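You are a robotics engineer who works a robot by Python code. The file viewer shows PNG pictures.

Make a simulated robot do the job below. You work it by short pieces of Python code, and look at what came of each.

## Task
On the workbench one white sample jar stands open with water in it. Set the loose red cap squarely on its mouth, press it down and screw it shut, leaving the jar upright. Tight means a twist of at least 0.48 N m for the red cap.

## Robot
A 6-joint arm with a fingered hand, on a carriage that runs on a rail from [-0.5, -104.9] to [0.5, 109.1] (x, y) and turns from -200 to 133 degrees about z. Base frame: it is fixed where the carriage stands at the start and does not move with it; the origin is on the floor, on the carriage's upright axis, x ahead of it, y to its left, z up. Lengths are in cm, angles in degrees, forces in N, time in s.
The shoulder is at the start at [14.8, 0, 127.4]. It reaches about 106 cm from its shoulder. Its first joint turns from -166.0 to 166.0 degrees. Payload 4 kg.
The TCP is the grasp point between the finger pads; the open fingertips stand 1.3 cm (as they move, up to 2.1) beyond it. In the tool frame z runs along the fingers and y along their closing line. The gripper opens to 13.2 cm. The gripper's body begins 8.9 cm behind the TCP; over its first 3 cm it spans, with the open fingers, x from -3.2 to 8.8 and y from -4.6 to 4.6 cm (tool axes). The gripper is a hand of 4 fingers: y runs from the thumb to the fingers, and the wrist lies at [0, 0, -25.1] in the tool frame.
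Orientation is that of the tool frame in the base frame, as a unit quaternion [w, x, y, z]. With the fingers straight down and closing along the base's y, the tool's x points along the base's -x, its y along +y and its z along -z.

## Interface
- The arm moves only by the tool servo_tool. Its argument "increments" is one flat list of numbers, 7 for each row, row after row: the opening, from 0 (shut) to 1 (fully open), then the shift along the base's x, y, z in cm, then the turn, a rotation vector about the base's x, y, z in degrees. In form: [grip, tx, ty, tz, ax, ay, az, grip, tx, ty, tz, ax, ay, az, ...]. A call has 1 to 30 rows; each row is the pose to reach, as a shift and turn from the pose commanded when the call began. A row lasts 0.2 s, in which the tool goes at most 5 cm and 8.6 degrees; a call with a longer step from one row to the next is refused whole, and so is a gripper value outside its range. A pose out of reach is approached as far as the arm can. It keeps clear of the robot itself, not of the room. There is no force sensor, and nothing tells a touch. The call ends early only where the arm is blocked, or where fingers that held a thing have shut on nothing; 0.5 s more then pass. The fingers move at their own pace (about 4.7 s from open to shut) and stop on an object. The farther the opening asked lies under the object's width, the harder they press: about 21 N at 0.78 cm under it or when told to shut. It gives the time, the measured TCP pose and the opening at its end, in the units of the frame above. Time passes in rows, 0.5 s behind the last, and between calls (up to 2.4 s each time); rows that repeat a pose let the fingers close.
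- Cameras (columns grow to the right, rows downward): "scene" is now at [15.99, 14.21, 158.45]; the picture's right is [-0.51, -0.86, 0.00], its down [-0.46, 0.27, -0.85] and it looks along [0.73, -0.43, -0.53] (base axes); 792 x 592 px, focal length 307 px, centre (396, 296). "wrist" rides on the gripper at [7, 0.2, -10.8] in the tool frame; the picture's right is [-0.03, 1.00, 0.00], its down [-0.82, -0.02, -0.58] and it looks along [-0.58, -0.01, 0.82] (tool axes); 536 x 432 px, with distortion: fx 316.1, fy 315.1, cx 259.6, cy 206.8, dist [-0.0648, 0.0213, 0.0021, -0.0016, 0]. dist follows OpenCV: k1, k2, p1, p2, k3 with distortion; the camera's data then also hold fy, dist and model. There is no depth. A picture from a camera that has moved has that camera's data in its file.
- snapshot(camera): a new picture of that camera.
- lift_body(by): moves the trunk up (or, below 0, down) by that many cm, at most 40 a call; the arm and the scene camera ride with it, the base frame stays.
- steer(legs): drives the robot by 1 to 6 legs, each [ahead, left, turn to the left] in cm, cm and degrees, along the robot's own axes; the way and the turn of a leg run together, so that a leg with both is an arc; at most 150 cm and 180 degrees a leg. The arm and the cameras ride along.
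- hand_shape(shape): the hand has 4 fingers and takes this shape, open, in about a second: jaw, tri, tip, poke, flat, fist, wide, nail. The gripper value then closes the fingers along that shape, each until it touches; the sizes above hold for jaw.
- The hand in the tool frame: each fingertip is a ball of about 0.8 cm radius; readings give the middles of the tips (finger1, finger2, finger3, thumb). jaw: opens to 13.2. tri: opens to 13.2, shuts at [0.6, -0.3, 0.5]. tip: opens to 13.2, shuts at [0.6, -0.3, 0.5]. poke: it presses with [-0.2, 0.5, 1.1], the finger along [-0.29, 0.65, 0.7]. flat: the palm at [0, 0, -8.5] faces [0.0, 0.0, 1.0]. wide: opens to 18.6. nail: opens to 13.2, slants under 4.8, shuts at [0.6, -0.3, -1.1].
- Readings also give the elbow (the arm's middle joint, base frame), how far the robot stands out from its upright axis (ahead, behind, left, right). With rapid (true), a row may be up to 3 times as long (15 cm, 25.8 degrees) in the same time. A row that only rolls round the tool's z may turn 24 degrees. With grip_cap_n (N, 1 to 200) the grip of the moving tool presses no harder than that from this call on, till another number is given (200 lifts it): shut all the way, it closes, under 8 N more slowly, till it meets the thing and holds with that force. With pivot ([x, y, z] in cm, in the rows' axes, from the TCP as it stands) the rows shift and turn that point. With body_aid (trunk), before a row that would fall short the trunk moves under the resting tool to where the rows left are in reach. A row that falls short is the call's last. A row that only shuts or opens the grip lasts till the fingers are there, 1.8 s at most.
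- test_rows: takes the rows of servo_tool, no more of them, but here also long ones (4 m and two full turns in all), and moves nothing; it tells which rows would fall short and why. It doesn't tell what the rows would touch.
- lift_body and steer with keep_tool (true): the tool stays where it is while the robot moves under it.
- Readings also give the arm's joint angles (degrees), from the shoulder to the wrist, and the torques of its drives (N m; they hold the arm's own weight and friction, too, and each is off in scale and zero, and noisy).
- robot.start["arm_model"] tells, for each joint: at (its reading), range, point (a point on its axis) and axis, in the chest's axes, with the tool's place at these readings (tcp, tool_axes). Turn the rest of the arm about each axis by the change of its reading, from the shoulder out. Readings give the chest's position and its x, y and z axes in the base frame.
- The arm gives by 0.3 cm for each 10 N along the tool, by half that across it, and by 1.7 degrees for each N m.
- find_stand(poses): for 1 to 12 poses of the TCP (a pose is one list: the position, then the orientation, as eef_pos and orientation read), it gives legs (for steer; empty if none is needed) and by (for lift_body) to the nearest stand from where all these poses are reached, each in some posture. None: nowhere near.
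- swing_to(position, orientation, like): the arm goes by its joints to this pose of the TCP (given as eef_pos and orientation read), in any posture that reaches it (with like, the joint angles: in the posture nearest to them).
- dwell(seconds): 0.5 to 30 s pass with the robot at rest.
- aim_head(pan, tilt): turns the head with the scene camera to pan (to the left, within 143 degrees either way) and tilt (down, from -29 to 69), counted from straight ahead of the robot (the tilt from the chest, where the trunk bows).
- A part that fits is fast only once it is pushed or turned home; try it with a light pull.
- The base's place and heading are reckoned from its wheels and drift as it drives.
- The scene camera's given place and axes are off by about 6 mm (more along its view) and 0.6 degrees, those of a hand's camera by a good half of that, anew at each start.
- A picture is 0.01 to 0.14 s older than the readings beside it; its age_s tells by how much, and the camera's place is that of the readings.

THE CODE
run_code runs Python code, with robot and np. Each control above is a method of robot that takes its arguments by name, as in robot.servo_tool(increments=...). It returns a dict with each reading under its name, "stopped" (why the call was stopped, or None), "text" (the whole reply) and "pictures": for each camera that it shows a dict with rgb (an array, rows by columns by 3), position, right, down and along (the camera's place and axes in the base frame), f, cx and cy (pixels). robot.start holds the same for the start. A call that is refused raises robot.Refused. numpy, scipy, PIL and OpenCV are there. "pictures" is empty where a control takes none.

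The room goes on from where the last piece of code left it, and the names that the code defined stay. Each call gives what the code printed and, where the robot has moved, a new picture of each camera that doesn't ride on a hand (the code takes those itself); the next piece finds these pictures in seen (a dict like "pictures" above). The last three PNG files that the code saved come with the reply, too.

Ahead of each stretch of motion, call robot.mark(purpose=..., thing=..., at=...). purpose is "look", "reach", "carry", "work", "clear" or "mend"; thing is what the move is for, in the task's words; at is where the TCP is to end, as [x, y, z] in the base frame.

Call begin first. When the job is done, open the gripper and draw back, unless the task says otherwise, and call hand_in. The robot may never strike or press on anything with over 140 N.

Request:
begin()

```text
The code runs in /workdir/runs/start0.
t: 0.0
eef_pos: [36.1, -45.88, 115.33]
orientation: [0.0, 0.0, 1.0, 0.0]
width: 13.23
shape: jaw
fingertips: [[1.73, 7.36, 0.47], [-1.83, 7.44, 0.52], [-1.82, -7.41, 0.42], [1.78, -7.38, 0.51]]
joint angles: [65.1, 24.5, 0.0, 110.7, 0.0, 44.8, -155.1]
joint torques: [-1.43, -21.53, -1.24, -7.42, -0.11, 0.09, -0.25]
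elbow: [23.83, -19.34, 164.35]
trunk travel left (down, up): [-58.9, 3.9]
robot x, y, heading: [0.2, -0.21, -0.3]
stands out: [41.9, 30.0, 132.2, 127.9]
chest position: [14.75, -0.04, 127.46]
chest axes: [[1.0, 0.0, 0.0], [0.0, 1.0, 0.0], [0.0, 0.0, 1.0]]
head pan, tilt: [-30.4, 32.2]
at 0 s; pictures: scene
```

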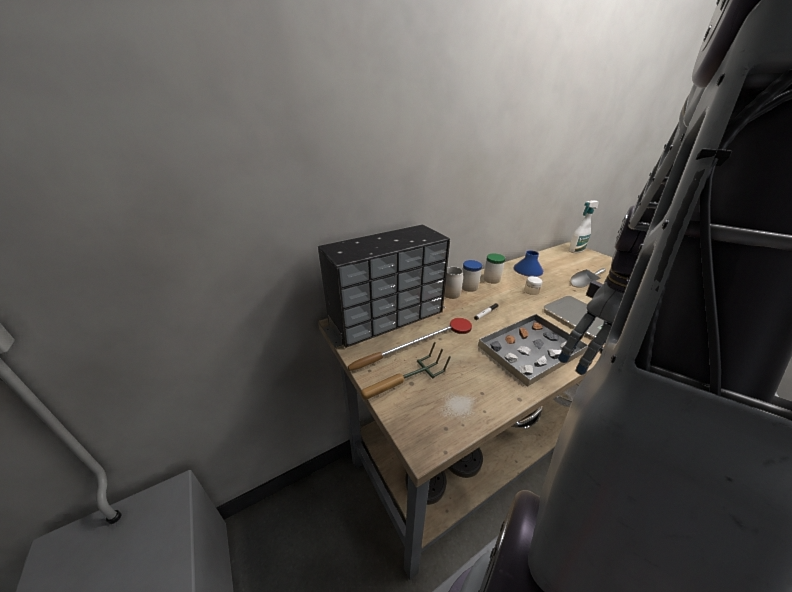

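```python
from PIL import Image
import cv2, json
s=robot.start
for k,v in s.items():
    if k!='pictures': print(k, v)
for c,p in s['pictures'].items():
    print(c,{k:v for k,v in p.items() if k!='rgb'})
def crop(p,box,sc,name):
    im=Image.fromarray(np.asarray(p['rgb']).astype(np.uint8)).crop(box)
    im=im.resize((im.width*sc,im.height*sc),Image.BICUBIC); im.save(name)
p0=s['pictures']['scene']
crop(p0,(400,220,600,380),6,'a.png')
r=robot.snapshot(camera='wrist')
w0=r['pictures']['wrist']
print({k:v for k,v in w0.items() if k!='rgb'})
crop(w0,(0,0,536,432),2,'w.png')
```

```text
stopped None
text t: 0.0
eef_pos: [36.1, -45.88, 115.33]
orientation: [0.0, 0.0, 1.0, 0.0]
width: 13.23
shape: jaw
fingertips: [[1.73, 7.36, 0.47], [-1.83, 7.44, 0.52], [-1.82, -7.41, 0.42], [1.78, -7.38, 0.51]]
joint angles: [65.1, 24.5, 0.0, 110.7, 0.0, 44.8, -155.1]
joint torques: [-1.43, -21.53, -1.24, -7.42, -0.11, 0.09, -0.25]
elbow: [23.83, -19.34, 164.35]
trunk travel left (down, up): [-58.9, 3.9]
robot x, y, heading: [0.2, -0.21, -0.3]
stands out: [41.9, 30.0, 132.2, 127.9]
chest position: [14.75, -0.04, 127.46]
chest axes: [[1.0, 0.0, 0.0], [0.0, 1.0, 0.0], [0.0, 0.0, 1.0]]
head pan, tilt: [-30.4, 32.2]
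t 0.0
eef_pos [36.1, -45.88, 115.33]
orientation [0.0, 0.0, 1.0, 0.0]
width 13.23
shape jaw
fingertips [[1.73, 7.36, 0.47], [-1.83, 7.44, 0.52], [-1.82, -7.41, 0.42], [1.78, -7.38, 0.51]]
joint angles [65.1, 24.5, 0.0, 110.7, 0.0, 44.8, -155.1]
joint torques [-1.43, -21.53, -1.24, -7.42, -0.11, 0.09, -0.25]
elbow [23.83, -19.34, 164.35]
trunk travel left (down, up) [-58.9, 3.9]
robot x, y, heading [0.2, -0.21, -0.3]
stands out [41.9, 30.0, 132.2, 127.9]
chest position [14.75, -0.04, 127.46]
chest axes [[1.0, 0.0, 0.0], [0.0, 1.0, 0.0], [0.0, 0.0, 1.0]]
head pan, tilt [-30.4, 32.2]
arm_model {'at': [65.09, 24.5, 0.0, 110.74, 0.0, 44.76, -155.09], 'range': [[-164.0, 164.0], [-84.0, 118.0], [0.0, 0.0], [2.0, 147.0], [-164.0, 164.0], [-115.0, 115.0], [-172.0, 172.0]], 'point': [[0.0, 0.0, -16.25], [0.0, 0.0, 0.0], [2.22, -4.78, 11.58], [8.94, -19.25, 36.92], [13.71, -29.51, 31.2], [21.29, -45.84, 13.05], [21.29, -45.84, 6.05]], 'axis': [[0.0, 0.0, -1.0], [0.9069, 0.4212, 0.0], [0.0, 0.0, 0.0], [0.9069, 0.4212, 0.0], [0.2966, -0.6387, -0.71], [0.9069, 0.4213, 0.0], [0.0, -0.0001, -1.0]], 'slides': [False, False, False, False, False, False, False], 'tcp': [21.29, -45.85, -12.09], 'tool_axes': [[-1.0, 0.0, 0.0], [0.0, 1.0, -0.0001], [0.0, -0.0001, -1.0]]}
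scene {'position': array([ 15.99,  14.21, 158.45]), 'right': array([-0.5065, -0.8622,  0.    ]), 'down': array([-0.4597,  0.2701, -0.846 ]), 'along': array([ 0.7294, -0.4285, -0.5332]), 'f': 307.4, 'cx': 396.0, 'cy': 296.0, 'age_s': 0.022}
wrist {'position': array([ 29.19, -45.72, 126.18]), 'right': array([ 2.650e-02,  9.997e-01, -7.000e-04]), 'down': array([ 0.8157, -0.0212,  0.5782]), 'along': array([ 0.5779, -0.0159, -0.8159]), 'f': 316.1, 'cx': 259.6, 'cy': 206.8, 'fy': 315.1, 'dist': array([-0.0648,  0.0213,  0.0021, -0.0016,  0.    ]), 'model': 'radial', 'age_s': 0.031}
{'position': array([ 29.19, -45.72, 126.18]), 'right': array([ 2.650e-02,  9.997e-01, -7.000e-04]), 'down': array([ 0.8157, -0.0212,  0.5782]), 'along': array([ 0.5779, -0.0159, -0.8159]), 'f': 316.1, 'cx': 259.6, 'cy': 206.8, 'fy': 315.1, 'dist': array([-0.0648,  0.0213,  0.0021, -0.0016,  0.    ]), 'model': 'radial', 'age_s': 0.031}
at 0 s; pictures: a.png, w.png
```

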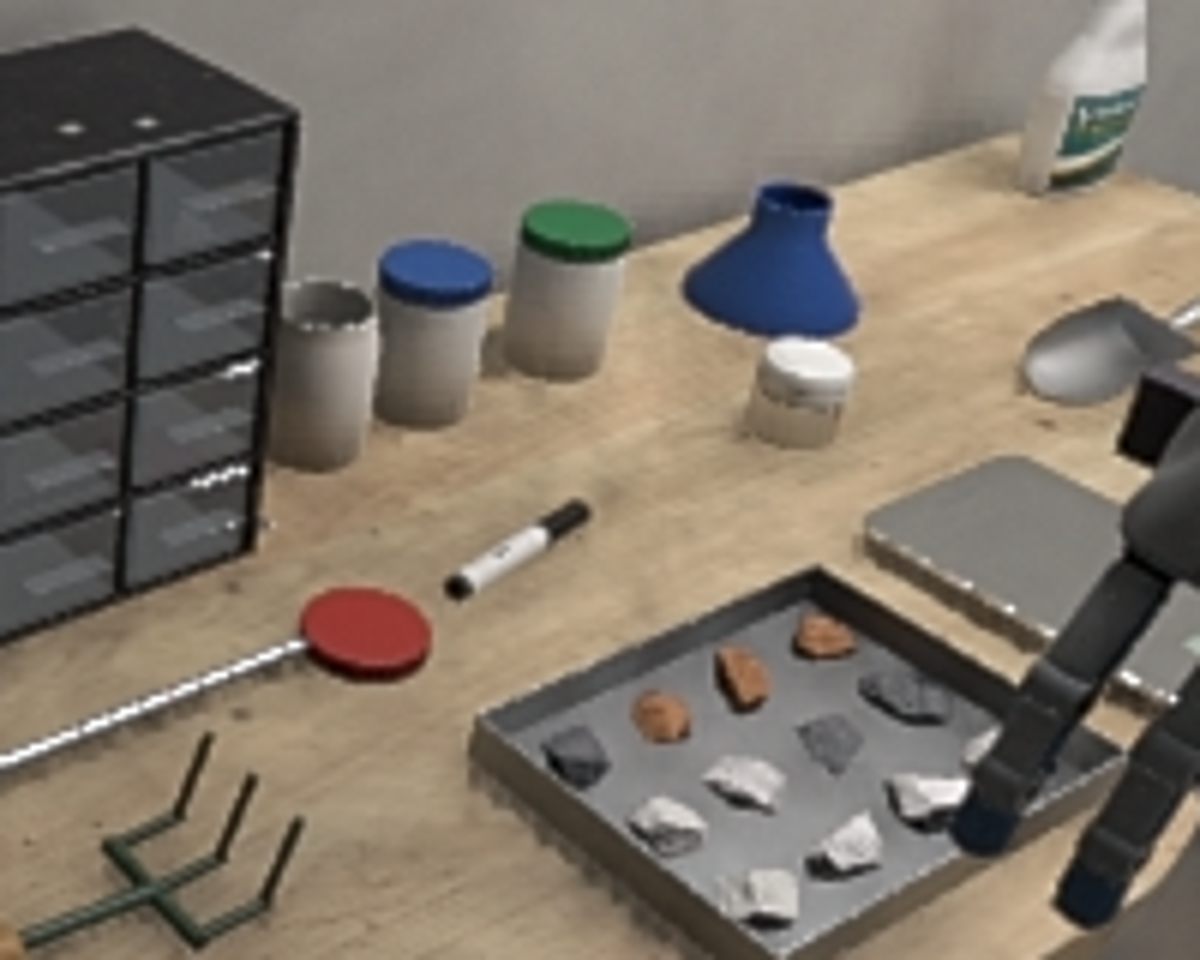

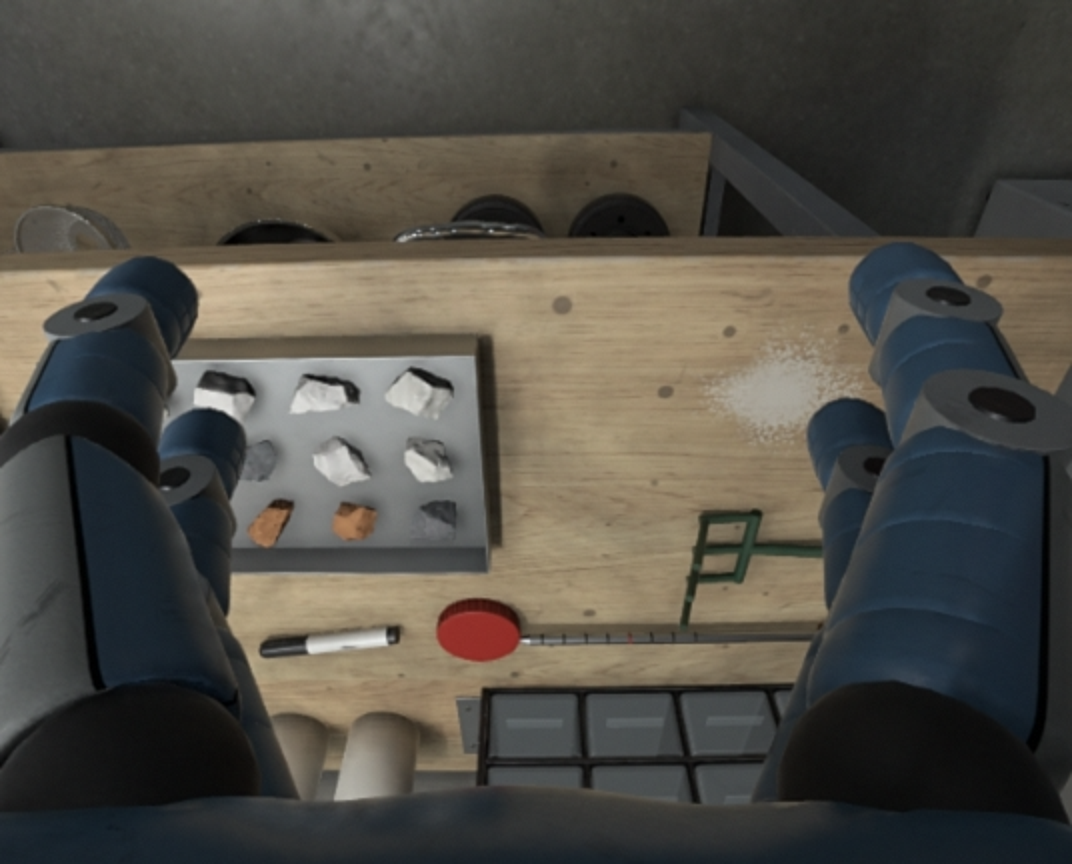

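```python
from scipy.spatial.transform import Rotation as Rot
def ray(p,u,v):
    if 'dist' in p and p.get('dist') is not None:
        K=np.array([[p['f'],0,p['cx']],[0,p['fy'],p['cy']],[0,0,1.]])
        x,y=cv2.undistortPoints(np.array([[[u,v]]],float),K,np.array(p['dist'],float))[0,0]
    else:
        x=(u-p['cx'])/p['f']; y=(v-p['cy'])/p['f']
    d=np.array(p['along'])+x*np.array(p['right'])+y*np.array(p['down'])
    return np.array(p['position'],float), d/np.linalg.norm(d)
def proj(p,X):
    X=np.atleast_2d(np.array(X,float))-np.array(p['position'])
    c=np.stack([X@np.array(p['right']),X@np.array(p['down']),X@np.array(p['along'])],1)
    x=c[:,0]/c[:,2]; y=c[:,1]/c[:,2]
    if p.get('dist') is not None:
        k1,k2,p1,p2,k3=p['dist']; r2=x*x+y*y; q=1+k1*r2+k2*r2**2+k3*r2**3
        xd=x*q+2*p1*x*y+p2*(r2+2*x*x); yd=y*q+p1*(r2+2*y*y)+2*p2*x*y
        return np.stack([p['f']*xd+p['cx'],p['fy']*yd+p['cy']],1)
    return np.stack([p['f']*x+p['cx'],p['f']*y+p['cy']],1)
def tri(*rays):
    A=np.zeros((3,3));b=np.zeros(3)
    for o,d in rays:
        M=np.eye(3)-np.outer(d,d);A+=M;b+=M@o
    X=np.linalg.solve(A,b)
    return X,[float(np.linalg.norm(np.cross(X-o,d))) for o,d in rays]
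def onz(r,z):
    o,d=r; return o+d*(z-o[2])/d[2]
def S(u,v): return ray(p0,400+(u+.5)/6-.5,220+(v+.5)/6-.5)
def W(u,v): return ray(w0,(u+.5)/2-.5,(v+.5)/2-.5)
np.set_printoptions(precision=2,suppress=True)
print('cap top',tri(S(366,629),W(479,636)))
print('marker end',tri(S(456,586),W(396,634)))
print('marker end2',tri(S(583,511),W(262,649)))
print('tray corner',tri(S(478,722),W(489,571)))
print('stone',tri(S(660,715),W(353,521)))
print('stone',tri(S(741,677),W(271,523)))
print('cab corner',tri(S(255,550),W(483,690)))
print('powder',tri(ray(p0,458,405),W(781,392)))
print('knot',tri(S(240,713),W(589,613)))
crop(p0,(435,245,515,345),12,'a.png')
crop(w0,(120,280,320,410),6,'w.png')
```

```text
cap top (array([ 80.7 , -51.01,  90.03]), [0.2013369125775283, 0.2013369125775138])
marker end (array([ 81.62, -59.24,  89.31]), [0.44128554538313164, 0.44128554538315673])
marker end2 (array([ 84.5 , -73.39,  88.74]), [0.26695204530463096, 0.26695204530465794])
tray corner (array([ 69.63, -49.37,  91.58]), [0.16261783883595404, 0.16261783883595682])
stone (array([ 66.13, -60.5 ,  89.48]), [0.46170271099002214, 0.4617027109900163])
stone (array([ 66.3 , -67.46,  89.34]), [0.41605156547791333, 0.4160515654778883])
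cab corner (array([ 91.97, -51.39,  88.87]), [0.22847136027319553, 0.22847136027320739])
powder (array([ 54.29, -27.82,  89.14]), [0.27711329272031304, 0.2771132927203192])
knot (array([ 79.3 , -40.58,  88.78]), [0.2922840217607811, 0.29228402176079826])
at 0 s; pictures: a.png, w.png
```

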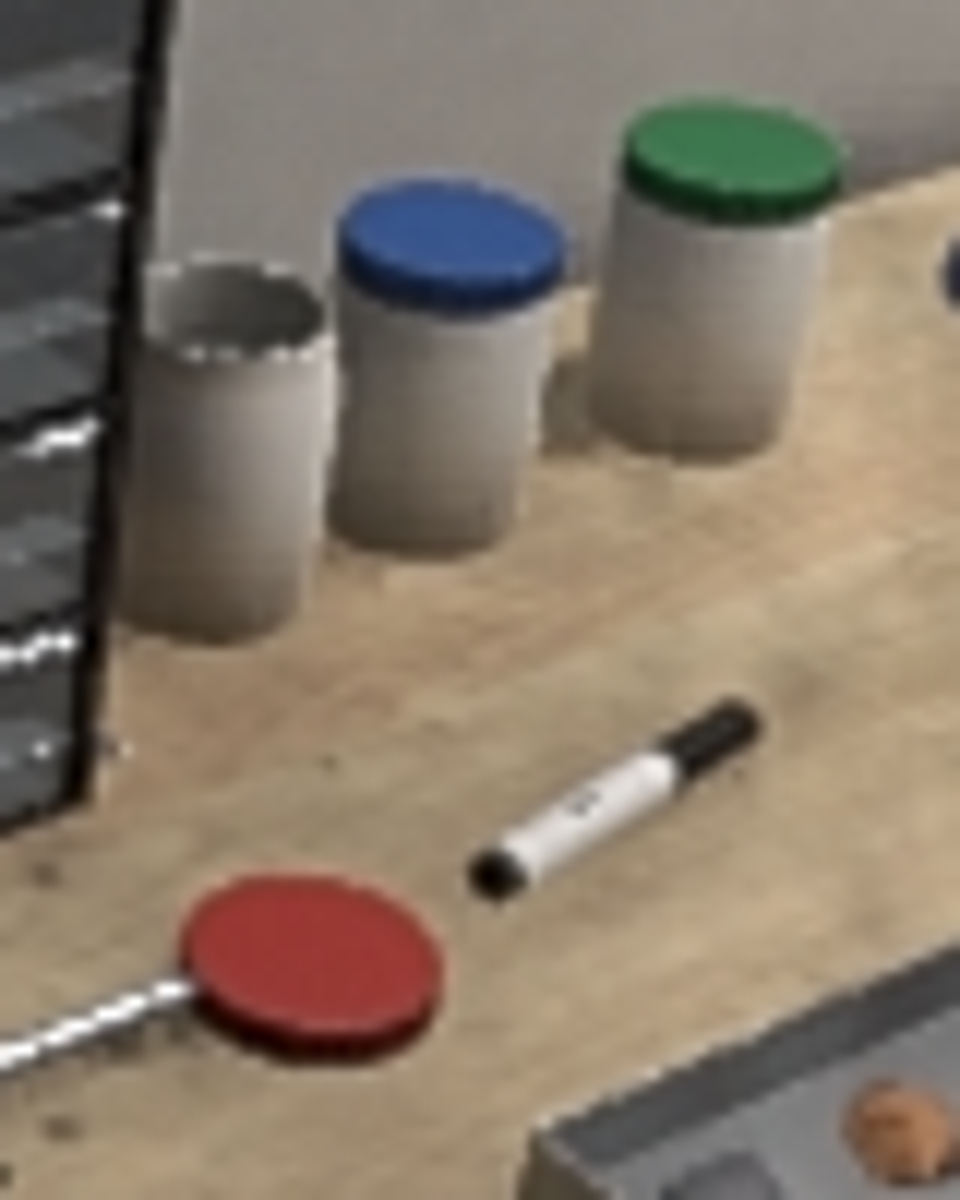

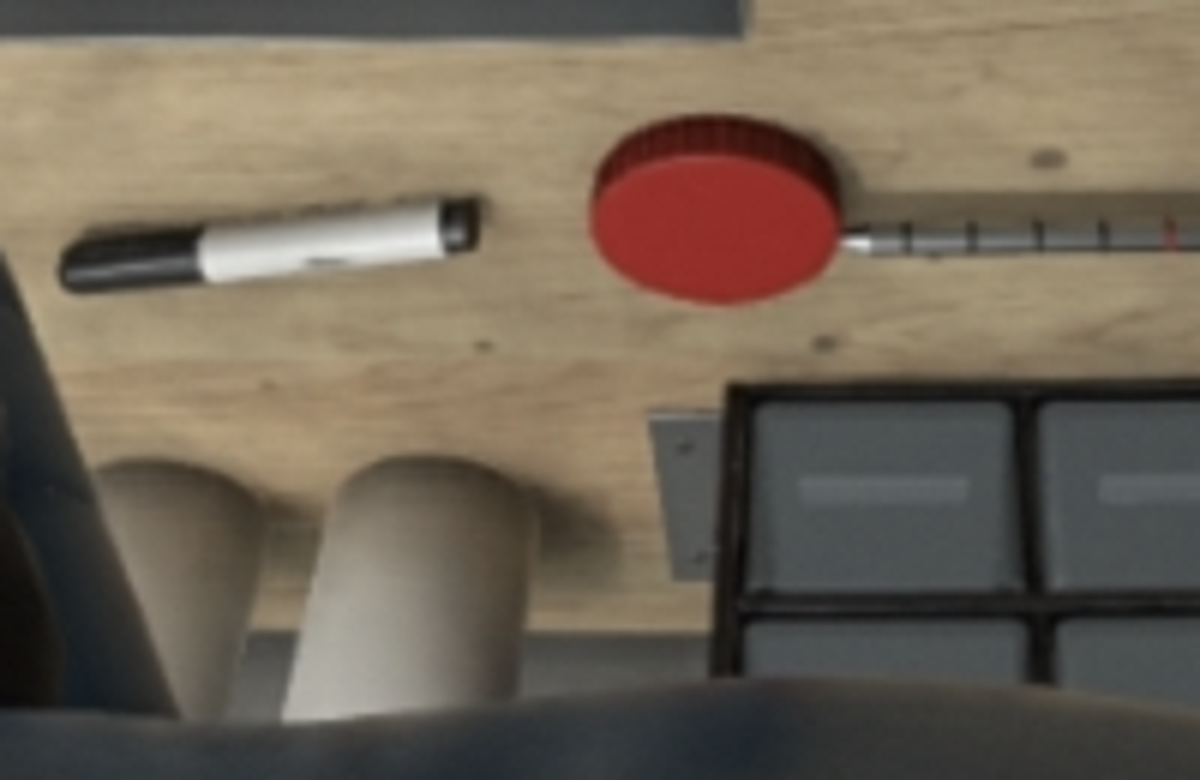

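```python
def S2(u,v): return ray(p0,435+(u+.5)/12-.5,245+(v+.5)/12-.5)
def W2(u,v): return ray(w0,120+(u+.5)/6-.5,280+(v+.5)/6-.5)
zt=88.5
print('jar foot front W',onz(W2(430,455),zt),'left',onz(W2(333,500),zt),'right',onz(W2(540,510),zt))
print('jar2 foot front W',onz(W2(160,459),zt),'right',onz(W2(268,515),zt))
print('jar foot S front',onz(S2(215,645),zt),'centre',onz(S2(205,595),zt))
print('jar2 foot S',onz(S2(420,510),zt),'jar3',onz(S2(688,420),zt))
for z in (98,99,100,101,102):
    print(z,onz(S2(232,308),z),onz(S2(452,235),z),onz(S2(733,148),z))
print('wall',onz(W2(620,632),zt), onz(S2(575,290),zt),onz(S2(900,180),zt))
print('cap',onz(W2(590,225),90),onz(W2(840,232),90),onz(W2(715,153),90),onz(W2(720,304),90))
for z in (112,114,116,118):
    print(z,'cab top',onz(S(297,115),z),onz(S(135,30),z),onz(ray(p0,336,264),z))
print('bench edge',onz(W(540,257),zt),onz(ray(p0,421,477),zt))
print('rod',tri(S2(190,990),W2(845,240)))
```

```text
jar foot front W [ 96.34 -62.81  88.5 ] left [ 99.58 -67.08  88.5 ] right [100.4  -59.18  88.5 ]
jar2 foot front W [ 96.59 -73.1   88.5 ] right [100.71 -69.85  88.5 ]
jar foot S front [ 98.06 -61.62  88.5 ] centre [100.84 -63.44  88.5 ]
jar2 foot S [101.49 -74.18  88.5 ] jar3 [101.44 -87.85  88.5 ]
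98 [103.96 -66.02  98.  ] [104.4  -76.74  98.  ] [104.6  -91.24  98.  ]
99 [102.5 -64.7  99. ] [102.93 -75.24  99.  ] [103.14 -89.5   99.  ]
100 [101.05 -63.37 100.  ] [101.47 -73.73 100.  ] [101.67 -87.75 100.  ]
101 [ 99.59 -62.04 101.  ] [100.01 -72.23 101.  ] [100.2  -86.01 101.  ]
102 [ 98.13 -60.71 102.  ] [ 98.55 -70.72 102.  ] [ 98.74 -84.26 102.  ]
wall [110.45 -57.06  88.5 ] [111.85 -91.91  88.5 ] [ 112.44 -111.68   88.5 ]
cap [ 80.11 -54.93  90.  ] [ 80.65 -47.1   90.  ] [ 76.59 -50.77  90.  ] [ 84.48 -51.13  90.  ]
112 cab top [105.96 -63.41 112.  ] [125.44 -63.66 112.  ] [107.41 -15.88 112.  ]
114 cab top [102.08 -60.07 114.  ] [120.72 -60.31 114.  ] [103.48 -14.58 114.  ]
116 cab top [ 98.21 -56.72 116.  ] [116.01 -56.96 116.  ] [ 99.54 -13.29 116.  ]
118 cab top [ 94.33 -53.38 118.  ] [111.3  -53.61 118.  ] [ 95.6  -11.99 118.  ]
bench edge [ 43.87 -44.87  88.5 ] [44.31 -8.82 88.5 ]
rod (array([ 81.56, -47.01,  89.86]), [0.16918504319740343, 0.1691850431974026])
at 0 s; pictures: none, as the robot has not moved
```

```python
def Q(R):
    x,y,z,w=R.as_quat(); return [float(w),float(x),float(y),float(z)]
def RQ(q): return Rot.from_quat([q[1],q[2],q[3],q[0]])
Rd=RQ([0,0,1,0])
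def Rz(a): return Rot.from_euler('z',a,degrees=True)
def Ry(a): return Rot.from_euler('y',a,degrees=True)
def Rx(a): return Rot.from_euler('x',a,degrees=True)
for name,P in [('jar down',[[100.5,-63.2,100]+Q(Rd)]),
               ('cap down',[[80.7,-51,90]+Q(Rz(90)*Rd)]),
               ('96',[[96,-63.2,100]+Q(Rd)]),
               ('94',[[94,-63.2,100]+Q(Rd)]),
               ('92',[[92,-63.2,100]+Q(Rd)]),
               ('88',[[88,-63.2,100]+Q(Rd)]),
               ('jar 20',[[100.5,-63.2,97]+Q(Ry(-20)*Rd)]),
               ('jar 45',[[100.5,-63.2,96]+Q(Ry(-45)*Rd)]),
               ('jar 70',[[100.5,-63.2,96]+Q(Ry(-70)*Rd)])]:
    try:
        r=robot.find_stand(poses=P); print(name,r['text'])
    except Exception as e: print(name,'ERR',e)
```

```text
jar down legs: [[-0.24, -52.94, 0.0]]
by: -20.0
cap down legs: [[-0.07, -15.0, 0.0]]
by: -20.0
96 legs: [[-0.24, -53.0, 0.0]]
by: -20.0
94 legs: [[-0.24, -53.0, 0.0]]
by: -20.0
92 legs: [[-0.24, -53.0, 0.0]]
by: -20.0
88 legs: [[-0.2, -45.44, 0.0]]
by: -20.0
jar 20 legs: [[-0.24, -53.0, 0.0]]
by: -20.0
jar 45 legs: [[-0.14, -30.44, 0.0]]
by: -20.0
jar 70 legs: [[-0.1, -22.94, 0.0]]
by: -20.0
at 0 s; pictures: scene
```

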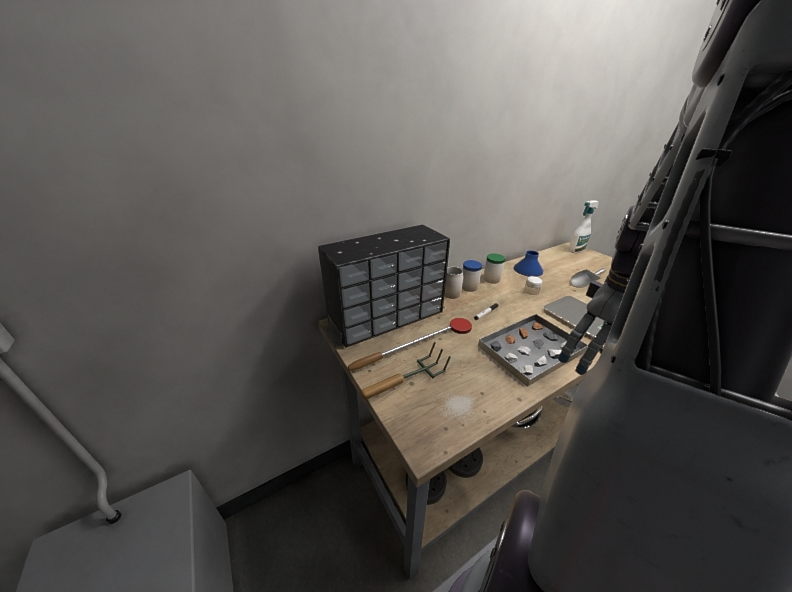

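```python
for x in (70,80,85,102,104,106,108,110,114,118,122):
    r=robot.find_stand(poses=[[x,0,100]+Q(Rd)]); print(x,r['text'].replace('\n',' '))
for x in (88,90,92,94,96,98,100):
    r=robot.find_stand(poses=[[x,0,100]+Q(Rd)]); print(x,r['text'].replace('\n',' '))
P=[[100.5,-63.2,100]+Q(Rz(a)*Rd) for a in (-90,0,90,180)]+[[100.5,-63.2,108]+Q(Rd),[80.7,-51,89.5]+Q(Rz(90)*Rd)]
print(robot.find_stand(poses=P)['text'])
crop(p0,(520,180,700,400),5,'a.png')
```

```text
70 legs: [] by: 0.0
80 legs: [] by: -10.0
85 legs: [] by: -10.0
102 legs: [] by: -20.0
104 legs: None by: None
106 legs: None by: None
108 legs: None by: None
110 legs: None by: None
114 legs: None by: None
118 legs: None by: None
122 legs: None by: None
88 legs: [] by: -10.0
90 legs: [] by: -20.0
92 legs: [] by: -20.0
94 legs: [] by: -20.0
96 legs: [] by: -20.0
98 legs: [] by: -20.0
100 legs: [] by: -20.0
legs: None
by: None
at 0 s; pictures: scene, a.png
```

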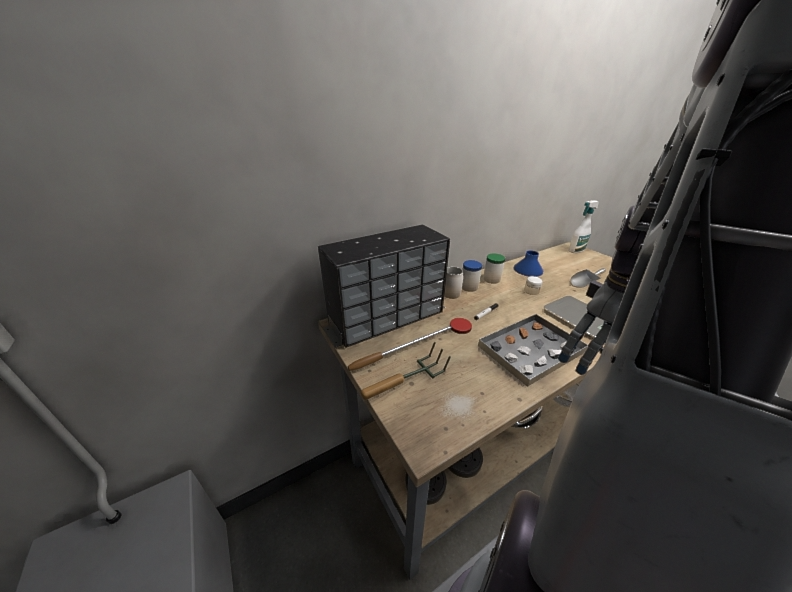

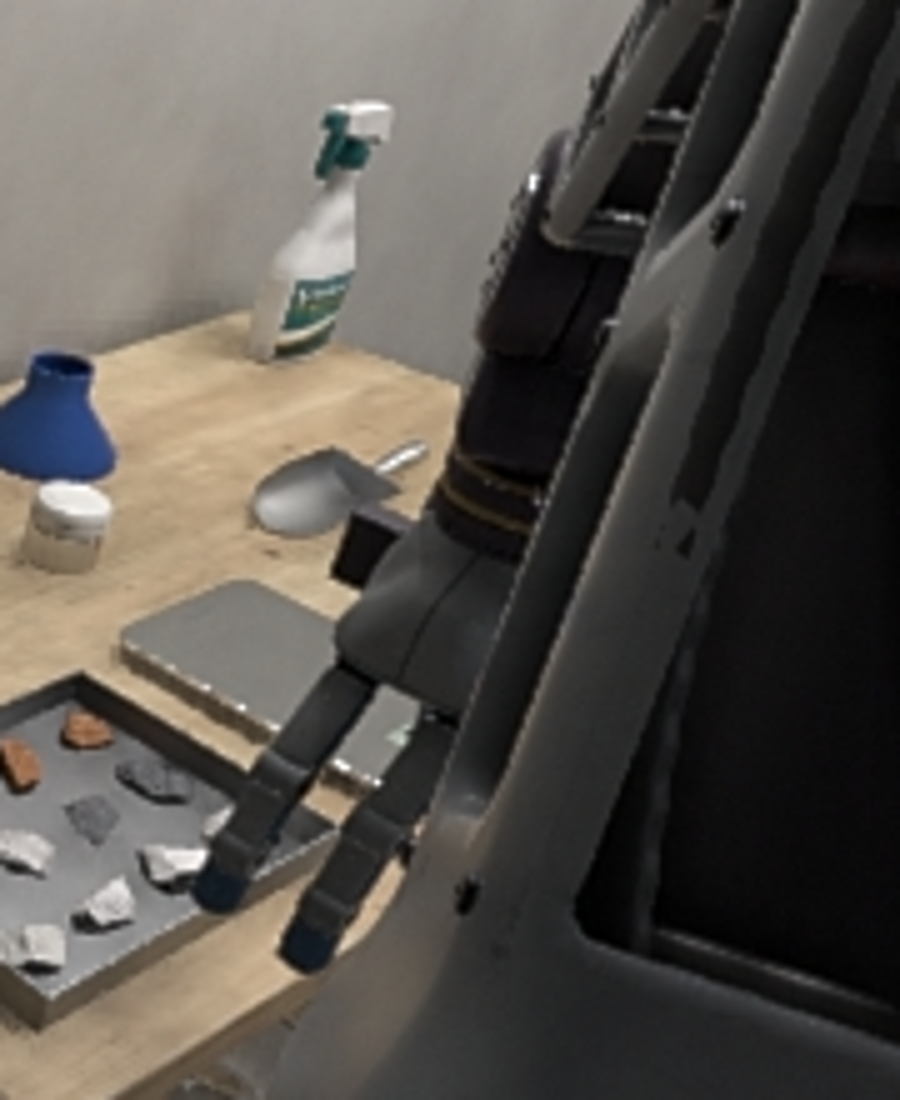

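```python
state={'p':np.array(s['eef_pos'],float),'R':RQ(s['orientation']),'g':1.0}
log=[]
def show(r):
    R=RQ(r['orientation']); e=(R*Rd.inv()).as_euler('zyx',degrees=True)
    print('t',r['t'],'pos',r['eef_pos'],'yaw/ry/rx',np.round(e,2),'w',r['width'],'stop',r['stopped'])
    print('   q',r['joint angles'],'tau',r['joint torques'])
def ease(n):
    t=np.arange(1,n+1)/n; return t*t*(3-2*t)
def rows_from(poses):
    out=[]
    for g,p,R in poses:
        out+= [float(g)]+list(map(float,np.array(p)-state['p']))+list(map(float,(R*state['R'].inv()).as_rotvec(degrees=True)))
    return out
def line(p,R,g,n):
    p=np.array(p,float); rv=(R*state['R'].inv()).as_rotvec()
    return [(state['g']+(g-state['g'])*min(1,1.5*a),state['p']+(p-state['p'])*a,Rot.from_rotvec(rv*a)*state['R']) for a in ease(n)]
def run(poses,**kw):
    r=robot.servo_tool(increments=rows_from(poses),**kw)
    state['g'],state['p'],state['R']=poses[-1][0],np.array(poses[-1][1],float),poses[-1][2]
    log.append((dict(state),{k:v for k,v in r.items() if k!='pictures'}))
    show(r); return r
def snap(c):
    return robot.snapshot(camera=c)['pictures'][c]
P=line([68,-52,113],Rd,1.0,12)
t=robot.test_rows(increments=rows_from(P)); print(t['text'])
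```

```text
every row is in reach
fingertips at the last pose, as now bent (base frame): [[66.2, -44.6, 112.5], [69.8, -44.6, 112.5], [69.8, -59.4, 112.5], [66.2, -59.4, 112.5]]
at 0 s; pictures: scene
```

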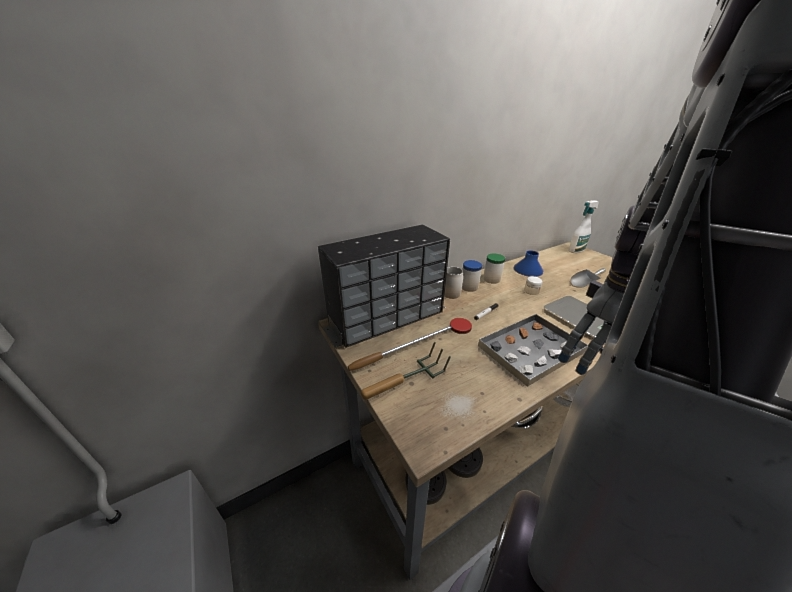

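```python
robot.mark(purpose='reach',thing='red cap',at=[80.7,-51,89.9])
r=run(P)
print(r['text']); print(r['pictures'].keys())
w1=snap('wrist'); p1=snap('scene')
crop(w1,(0,0,536,432),2,'w.png')
```

```text
t 2.9 pos [67.91, -51.98, 113.01] yaw/ry/rx [ 0.    0.11 -0.  ] w 13.23 stop None
   q [44.4, 56.8, 0.0, 53.3, 0.0, 70.0, -134.4] tau [-1.24, -33.03, -1.57, -9.56, 0.03, 0.02, -0.14]
t: 2.9
eef_pos: [67.91, -51.98, 113.01]
orientation: [-0.001, 0.0, 1.0, 0.0]
width: 13.23
shape: jaw
fingertips: [[1.73, 7.36, 0.47], [-1.83, 7.44, 0.52], [-1.82, -7.41, 0.42], [1.78, -7.38, 0.51]]
joint angles: [44.4, 56.8, 0.0, 53.3, 0.0, 70.0, -134.4]
joint torques: [-1.24, -33.03, -1.57, -9.56, 0.03, 0.02, -0.14]
elbow: [41.64, -26.19, 147.13]
joints allow a turn about the tool's z of: [300.0, -30.0]
trunk travel left (down, up): [-58.9, 3.9]
robot x, y, heading: [0.2, -0.21, -0.3]
stands out: [73.8, 30.0, 132.2, 127.9]
chest position: [14.76, -0.04, 127.45]
chest axes: [[1.0, 0.0, -0.0001], [0.0, 1.0, 0.0], [0.0001, 0.0, 1.0]]
head pan, tilt: [-30.4, 32.2]
dict_keys([])
at 3 s; pictures: scene, w.png
```

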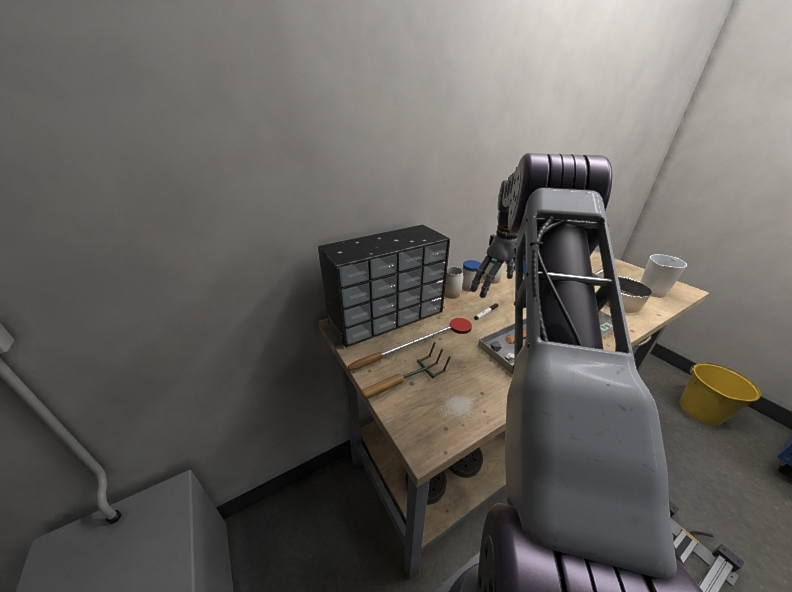

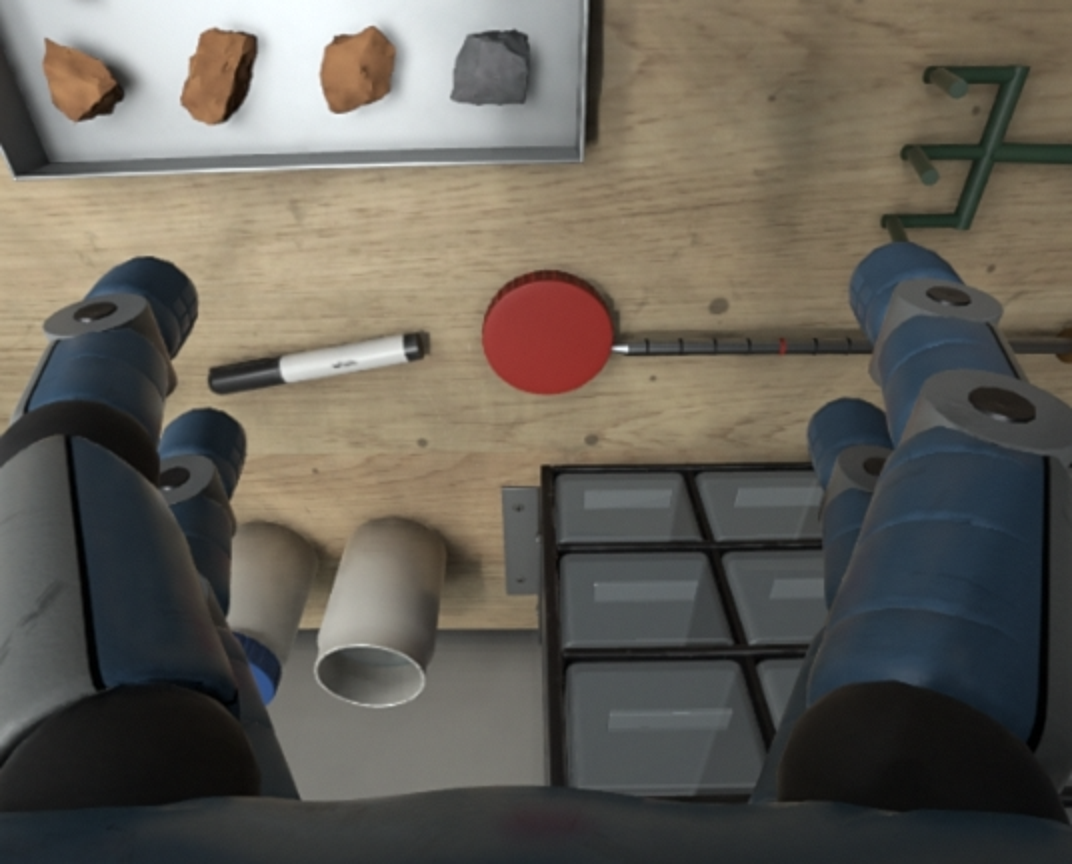

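```python
def W1(u,v): return ray(w1,(u+.5)/2-.5,(v+.5)/2-.5)
print('cap top',tri(W(479,636),W1(547,337)), tri(S(366,629),W1(547,337)))
print('knot',tri(W2(1048,158),W1(719,305)),tri(S(240,713),W1(719,305)))
print('knot2',tri(W2(823,343),W1(591,440)))
print('knot3',tri(W2(484,346),W1(422,442)))
print('cab corner',tri(W2(727,383),W1(541,466)))
print('tray corner',tri(W(489,571),W1(583,162)))
print('jar mouth',tri(S2(232,308),W1(370,676)))
print('wall',onz(W1(490,630),88.5))
print(robot.find_stand(poses=[[100.5,-63.2,102.5]+Q(Rz(70)*Rd),[100.5,-63.2,99]+Q(Rz(-100)*Rd),[80.7,-51,89.8]+Q(Rz(80)*Rd)])['text'])
for z in (100,102,103,104,105,106):
    print(z,robot.find_stand(poses=[[100.5,-63.2,z]+Q(Rz(60)*Rd)])['text'].replace('\n',' '))
```

```text
cap top (array([ 78.15, -50.69,  91.59]), [0.013702640033464983, 0.013702640033468551]) (array([ 79.31, -50.39,  90.83]), [0.7019360035505215, 0.7019360035505228])
knot (array([ 77.01, -40.64,  90.13]), [0.0814345109550549, 0.08143451095505243]) (array([ 77.99, -40.07,  89.67]), [0.6938041522532513, 0.6938041522532592])
knot2 (array([ 86.87, -47.75,  90.  ]), [0.08082887793389645, 0.08082887793389668])
knot3 (array([ 86.75, -59.12,  90.02]), [0.08259228876028898, 0.08259228876025437])
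cab corner (array([ 88.94, -51.11,  90.15]), [0.05826212094603883, 0.05826212094605039])
tray corner (array([ 68.2 , -49.09,  92.64]), [0.12151208212232893, 0.12151208212231782])
jar mouth (array([100.49, -63.14,  99.53]), [0.6994992547486457, 0.6994992547486717])
wall [109.52 -55.73  88.5 ]
legs: [[-0.24, -53.0, 0.0]]
by: -20.0
100 legs: [[-0.24, -52.94, 0.0]] by: -20.0
102 legs: [[-0.24, -52.94, 0.0]] by: -20.0
103 legs: [[-0.24, -52.94, 0.0]] by: -20.0
104 legs: [[-0.24, -52.94, 0.0]] by: -20.0
105 legs: [[-0.24, -52.94, 0.0]] by: -20.0
106 legs: [[-0.27, -60.44, 0.0]] by: -20.0
at 3 s; pictures: scene
```

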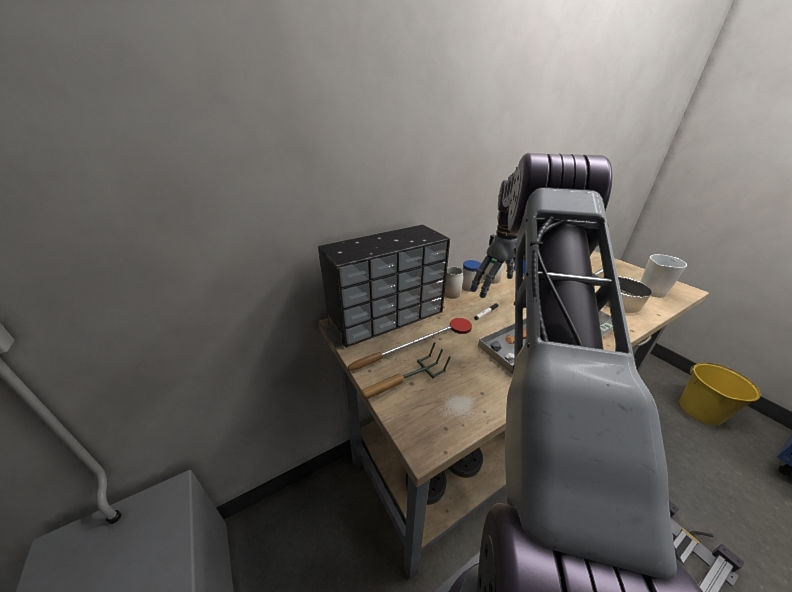

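```python
robot.mark(purpose='reach',thing='red cap',at=[78.2,-50.7,91.4])
r=robot.steer(legs=[[-0.27,-60.4,0]],keep_tool=True)
print(r['text'])
w2=snap('wrist'); p2=snap('scene')
crop(w2,(0,0,536,432),2,'w.png')
```

```text
t: 15.4
eef_pos: [67.89, -51.33, 113.16]
orientation: [0.001, -0.006, 1.0, -0.001]
width: 13.23
shape: jaw
fingertips: [[1.73, 7.36, 0.47], [-1.83, 7.44, 0.52], [-1.82, -7.41, 0.42], [1.78, -7.38, 0.51]]
joint angles: [-8.9, 30.1, 0.0, 105.1, 0.0, 44.8, -81.1]
joint torques: [-0.57, -22.91, -1.32, -7.74, 0.02, 0.06, -0.21]
elbow: [39.02, -56.36, 161.95]
trunk travel left (down, up): [-58.9, 3.9]
robot x, y, heading: [-0.48, -60.62, 0.6]
stands out: [73.8, 30.0, 192.8, 67.6]
chest position: [14.61, -60.24, 127.5]
chest axes: [[0.9999, 0.0114, 0.0], [-0.0114, 0.9999, -0.0001], [0.0, 0.0001, 1.0]]
head pan, tilt: [-30.4, 32.2]
at 15 s; pictures: scene, w.png
```

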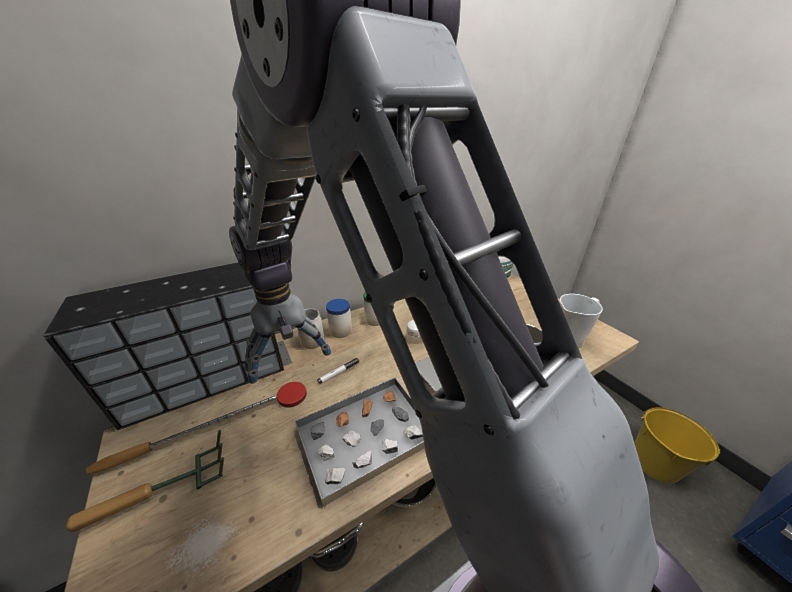

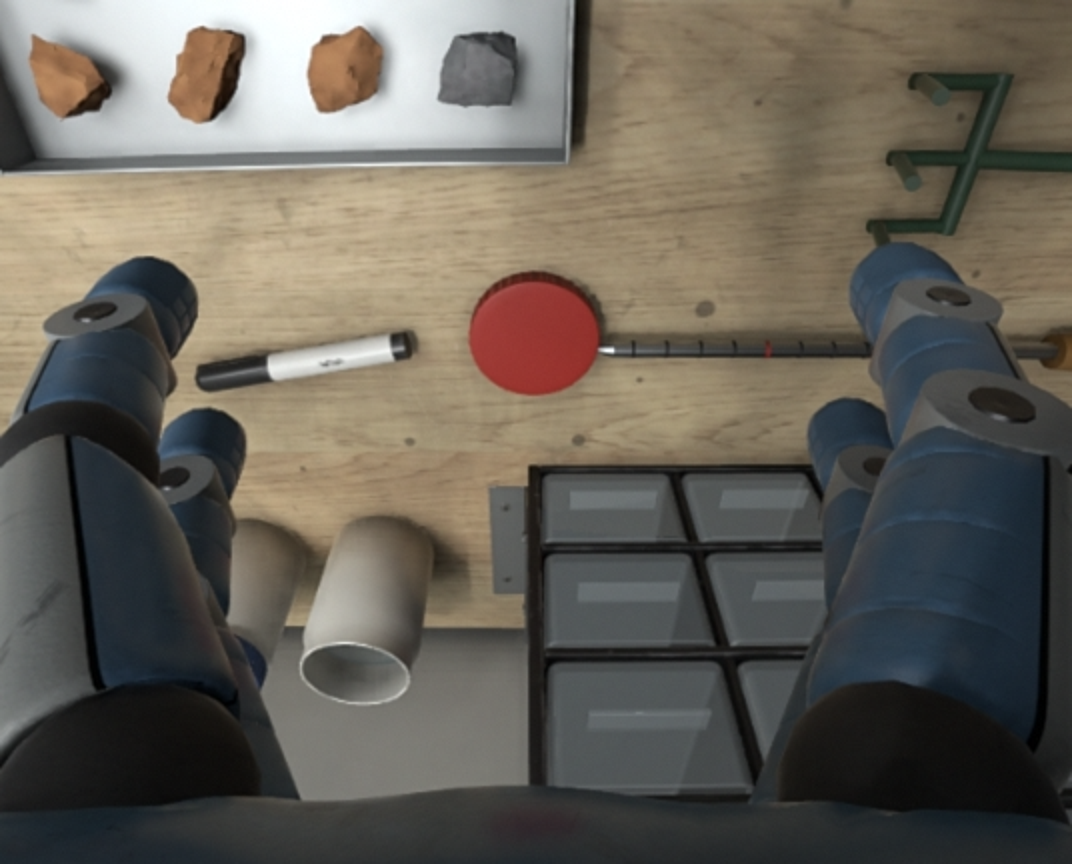

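```python
r=robot.lift_body(by=-20,keep_tool=True)
print(r['text'])
w3=snap('wrist'); p3=snap('scene')
print({k:v for k,v in p3.items() if k!='rgb'})
crop(w3,(0,0,536,432),2,'w.png')
```

```text
t: 19.0
eef_pos: [67.93, -51.3, 113.2]
orientation: [0.001, -0.006, 1.0, -0.001]
width: 13.23
shape: jaw
fingertips: [[1.73, 7.36, 0.47], [-1.83, 7.44, 0.52], [-1.82, -7.41, 0.42], [1.78, -7.38, 0.51]]
joint angles: [-12.0, 0.5, 0.0, 113.3, 0.0, 66.2, -78.0]
joint torques: [-1.0, -12.33, -1.72, -8.97, -0.04, 0.05, -0.19]
elbow: [32.63, -59.28, 150.02]
trunk travel left (down, up): [-38.9, 23.9]
robot x, y, heading: [-0.48, -60.62, 0.6]
stands out: [73.4, 30.0, 192.8, 67.6]
chest position: [28.49, -60.17, 107.37]
chest axes: [[0.9999, 0.0114, 0.0], [-0.0114, 0.9999, 0.0], [0.0, 0.0, 1.0]]
head pan, tilt: [-30.4, 32.2]
{'position': array([ 29.47, -45.95, 138.41]), 'right': array([-0.5 , -0.87,  0.  ]), 'down': array([-0.46,  0.26, -0.85]), 'along': array([ 0.73, -0.42, -0.53]), 'f': 307.4, 'cx': 396.0, 'cy': 296.0, 'age_s': 0.029}
at 19 s; pictures: scene, w.png
```

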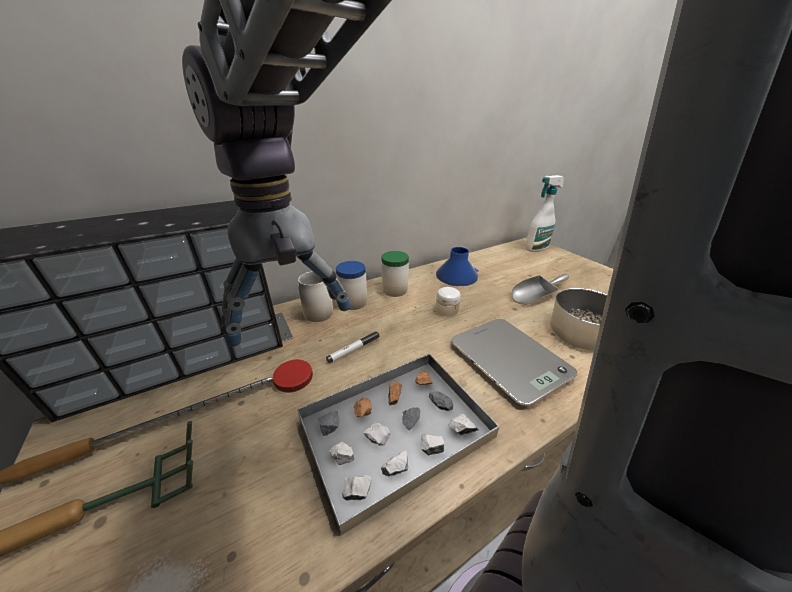

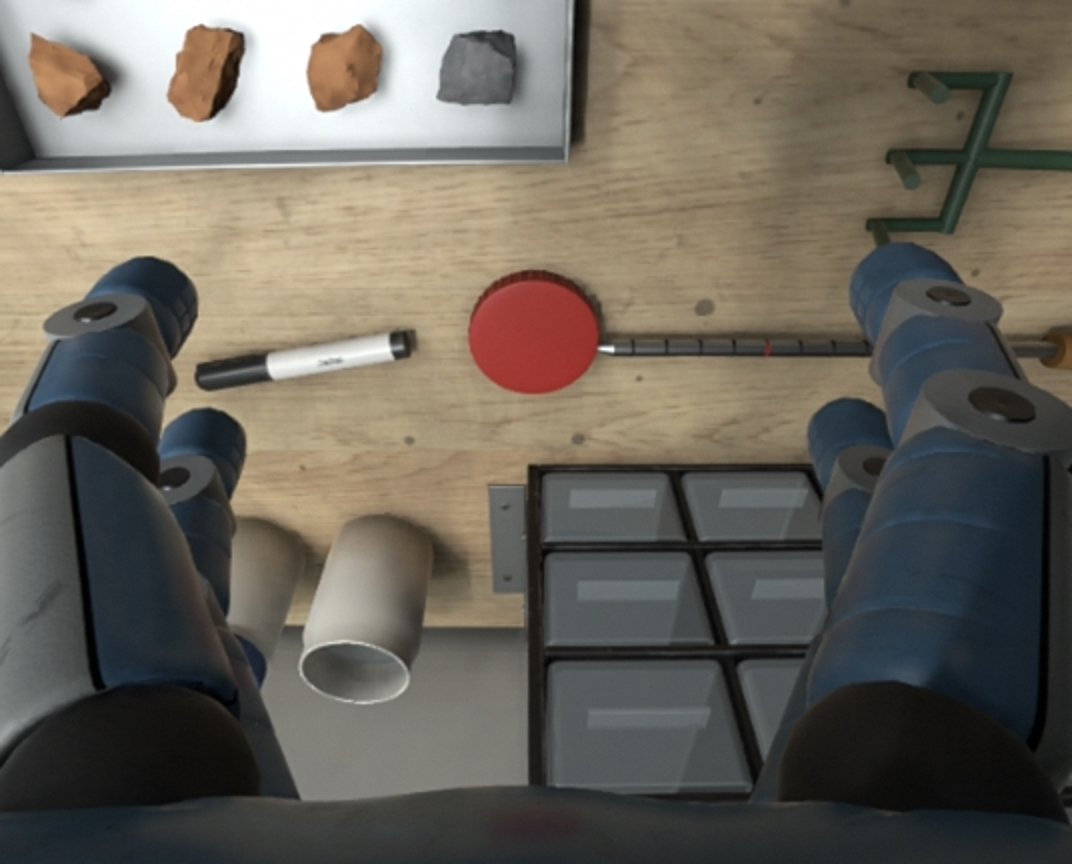

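```python
from scipy.optimize import least_squares
from scipy.ndimage import map_coordinates, gaussian_filter
crop(w3,(130,240,290,370),7,'a.png')
crop(p3,(260,230,430,400),6,'b.png')
crop(w3,(220,120,320,210),10,'c.png')
print({k:np.array(v).tolist() for k,v in w3.items() if k!='rgb'})
print({k:np.array(v).tolist() for k,v in p3.items() if k!='rgb'})
```

```text
{'position': [60.99, -51.23, 123.91], 'right': [0.0144, 0.9999, -0.0], 'down': [0.8161, -0.0118, 0.5778], 'along': [0.5778, -0.0083, -0.8162], 'f': 316.1, 'cx': 259.6, 'cy': 206.8, 'fy': 315.1, 'dist': [-0.0648, 0.0213, 0.0021, -0.0016, 0.0], 'model': 'radial', 'age_s': 0.038}
{'position': [29.47, -45.95, 138.41], 'right': [-0.4967, -0.8679, 0.0], 'down': [-0.4628, 0.2648, -0.846], 'along': [0.7343, -0.4202, -0.5332], 'f': 307.4, 'cx': 396.0, 'cy': 296.0, 'age_s': 0.029}
at 19 s; pictures: a.png, b.png, c.png
```

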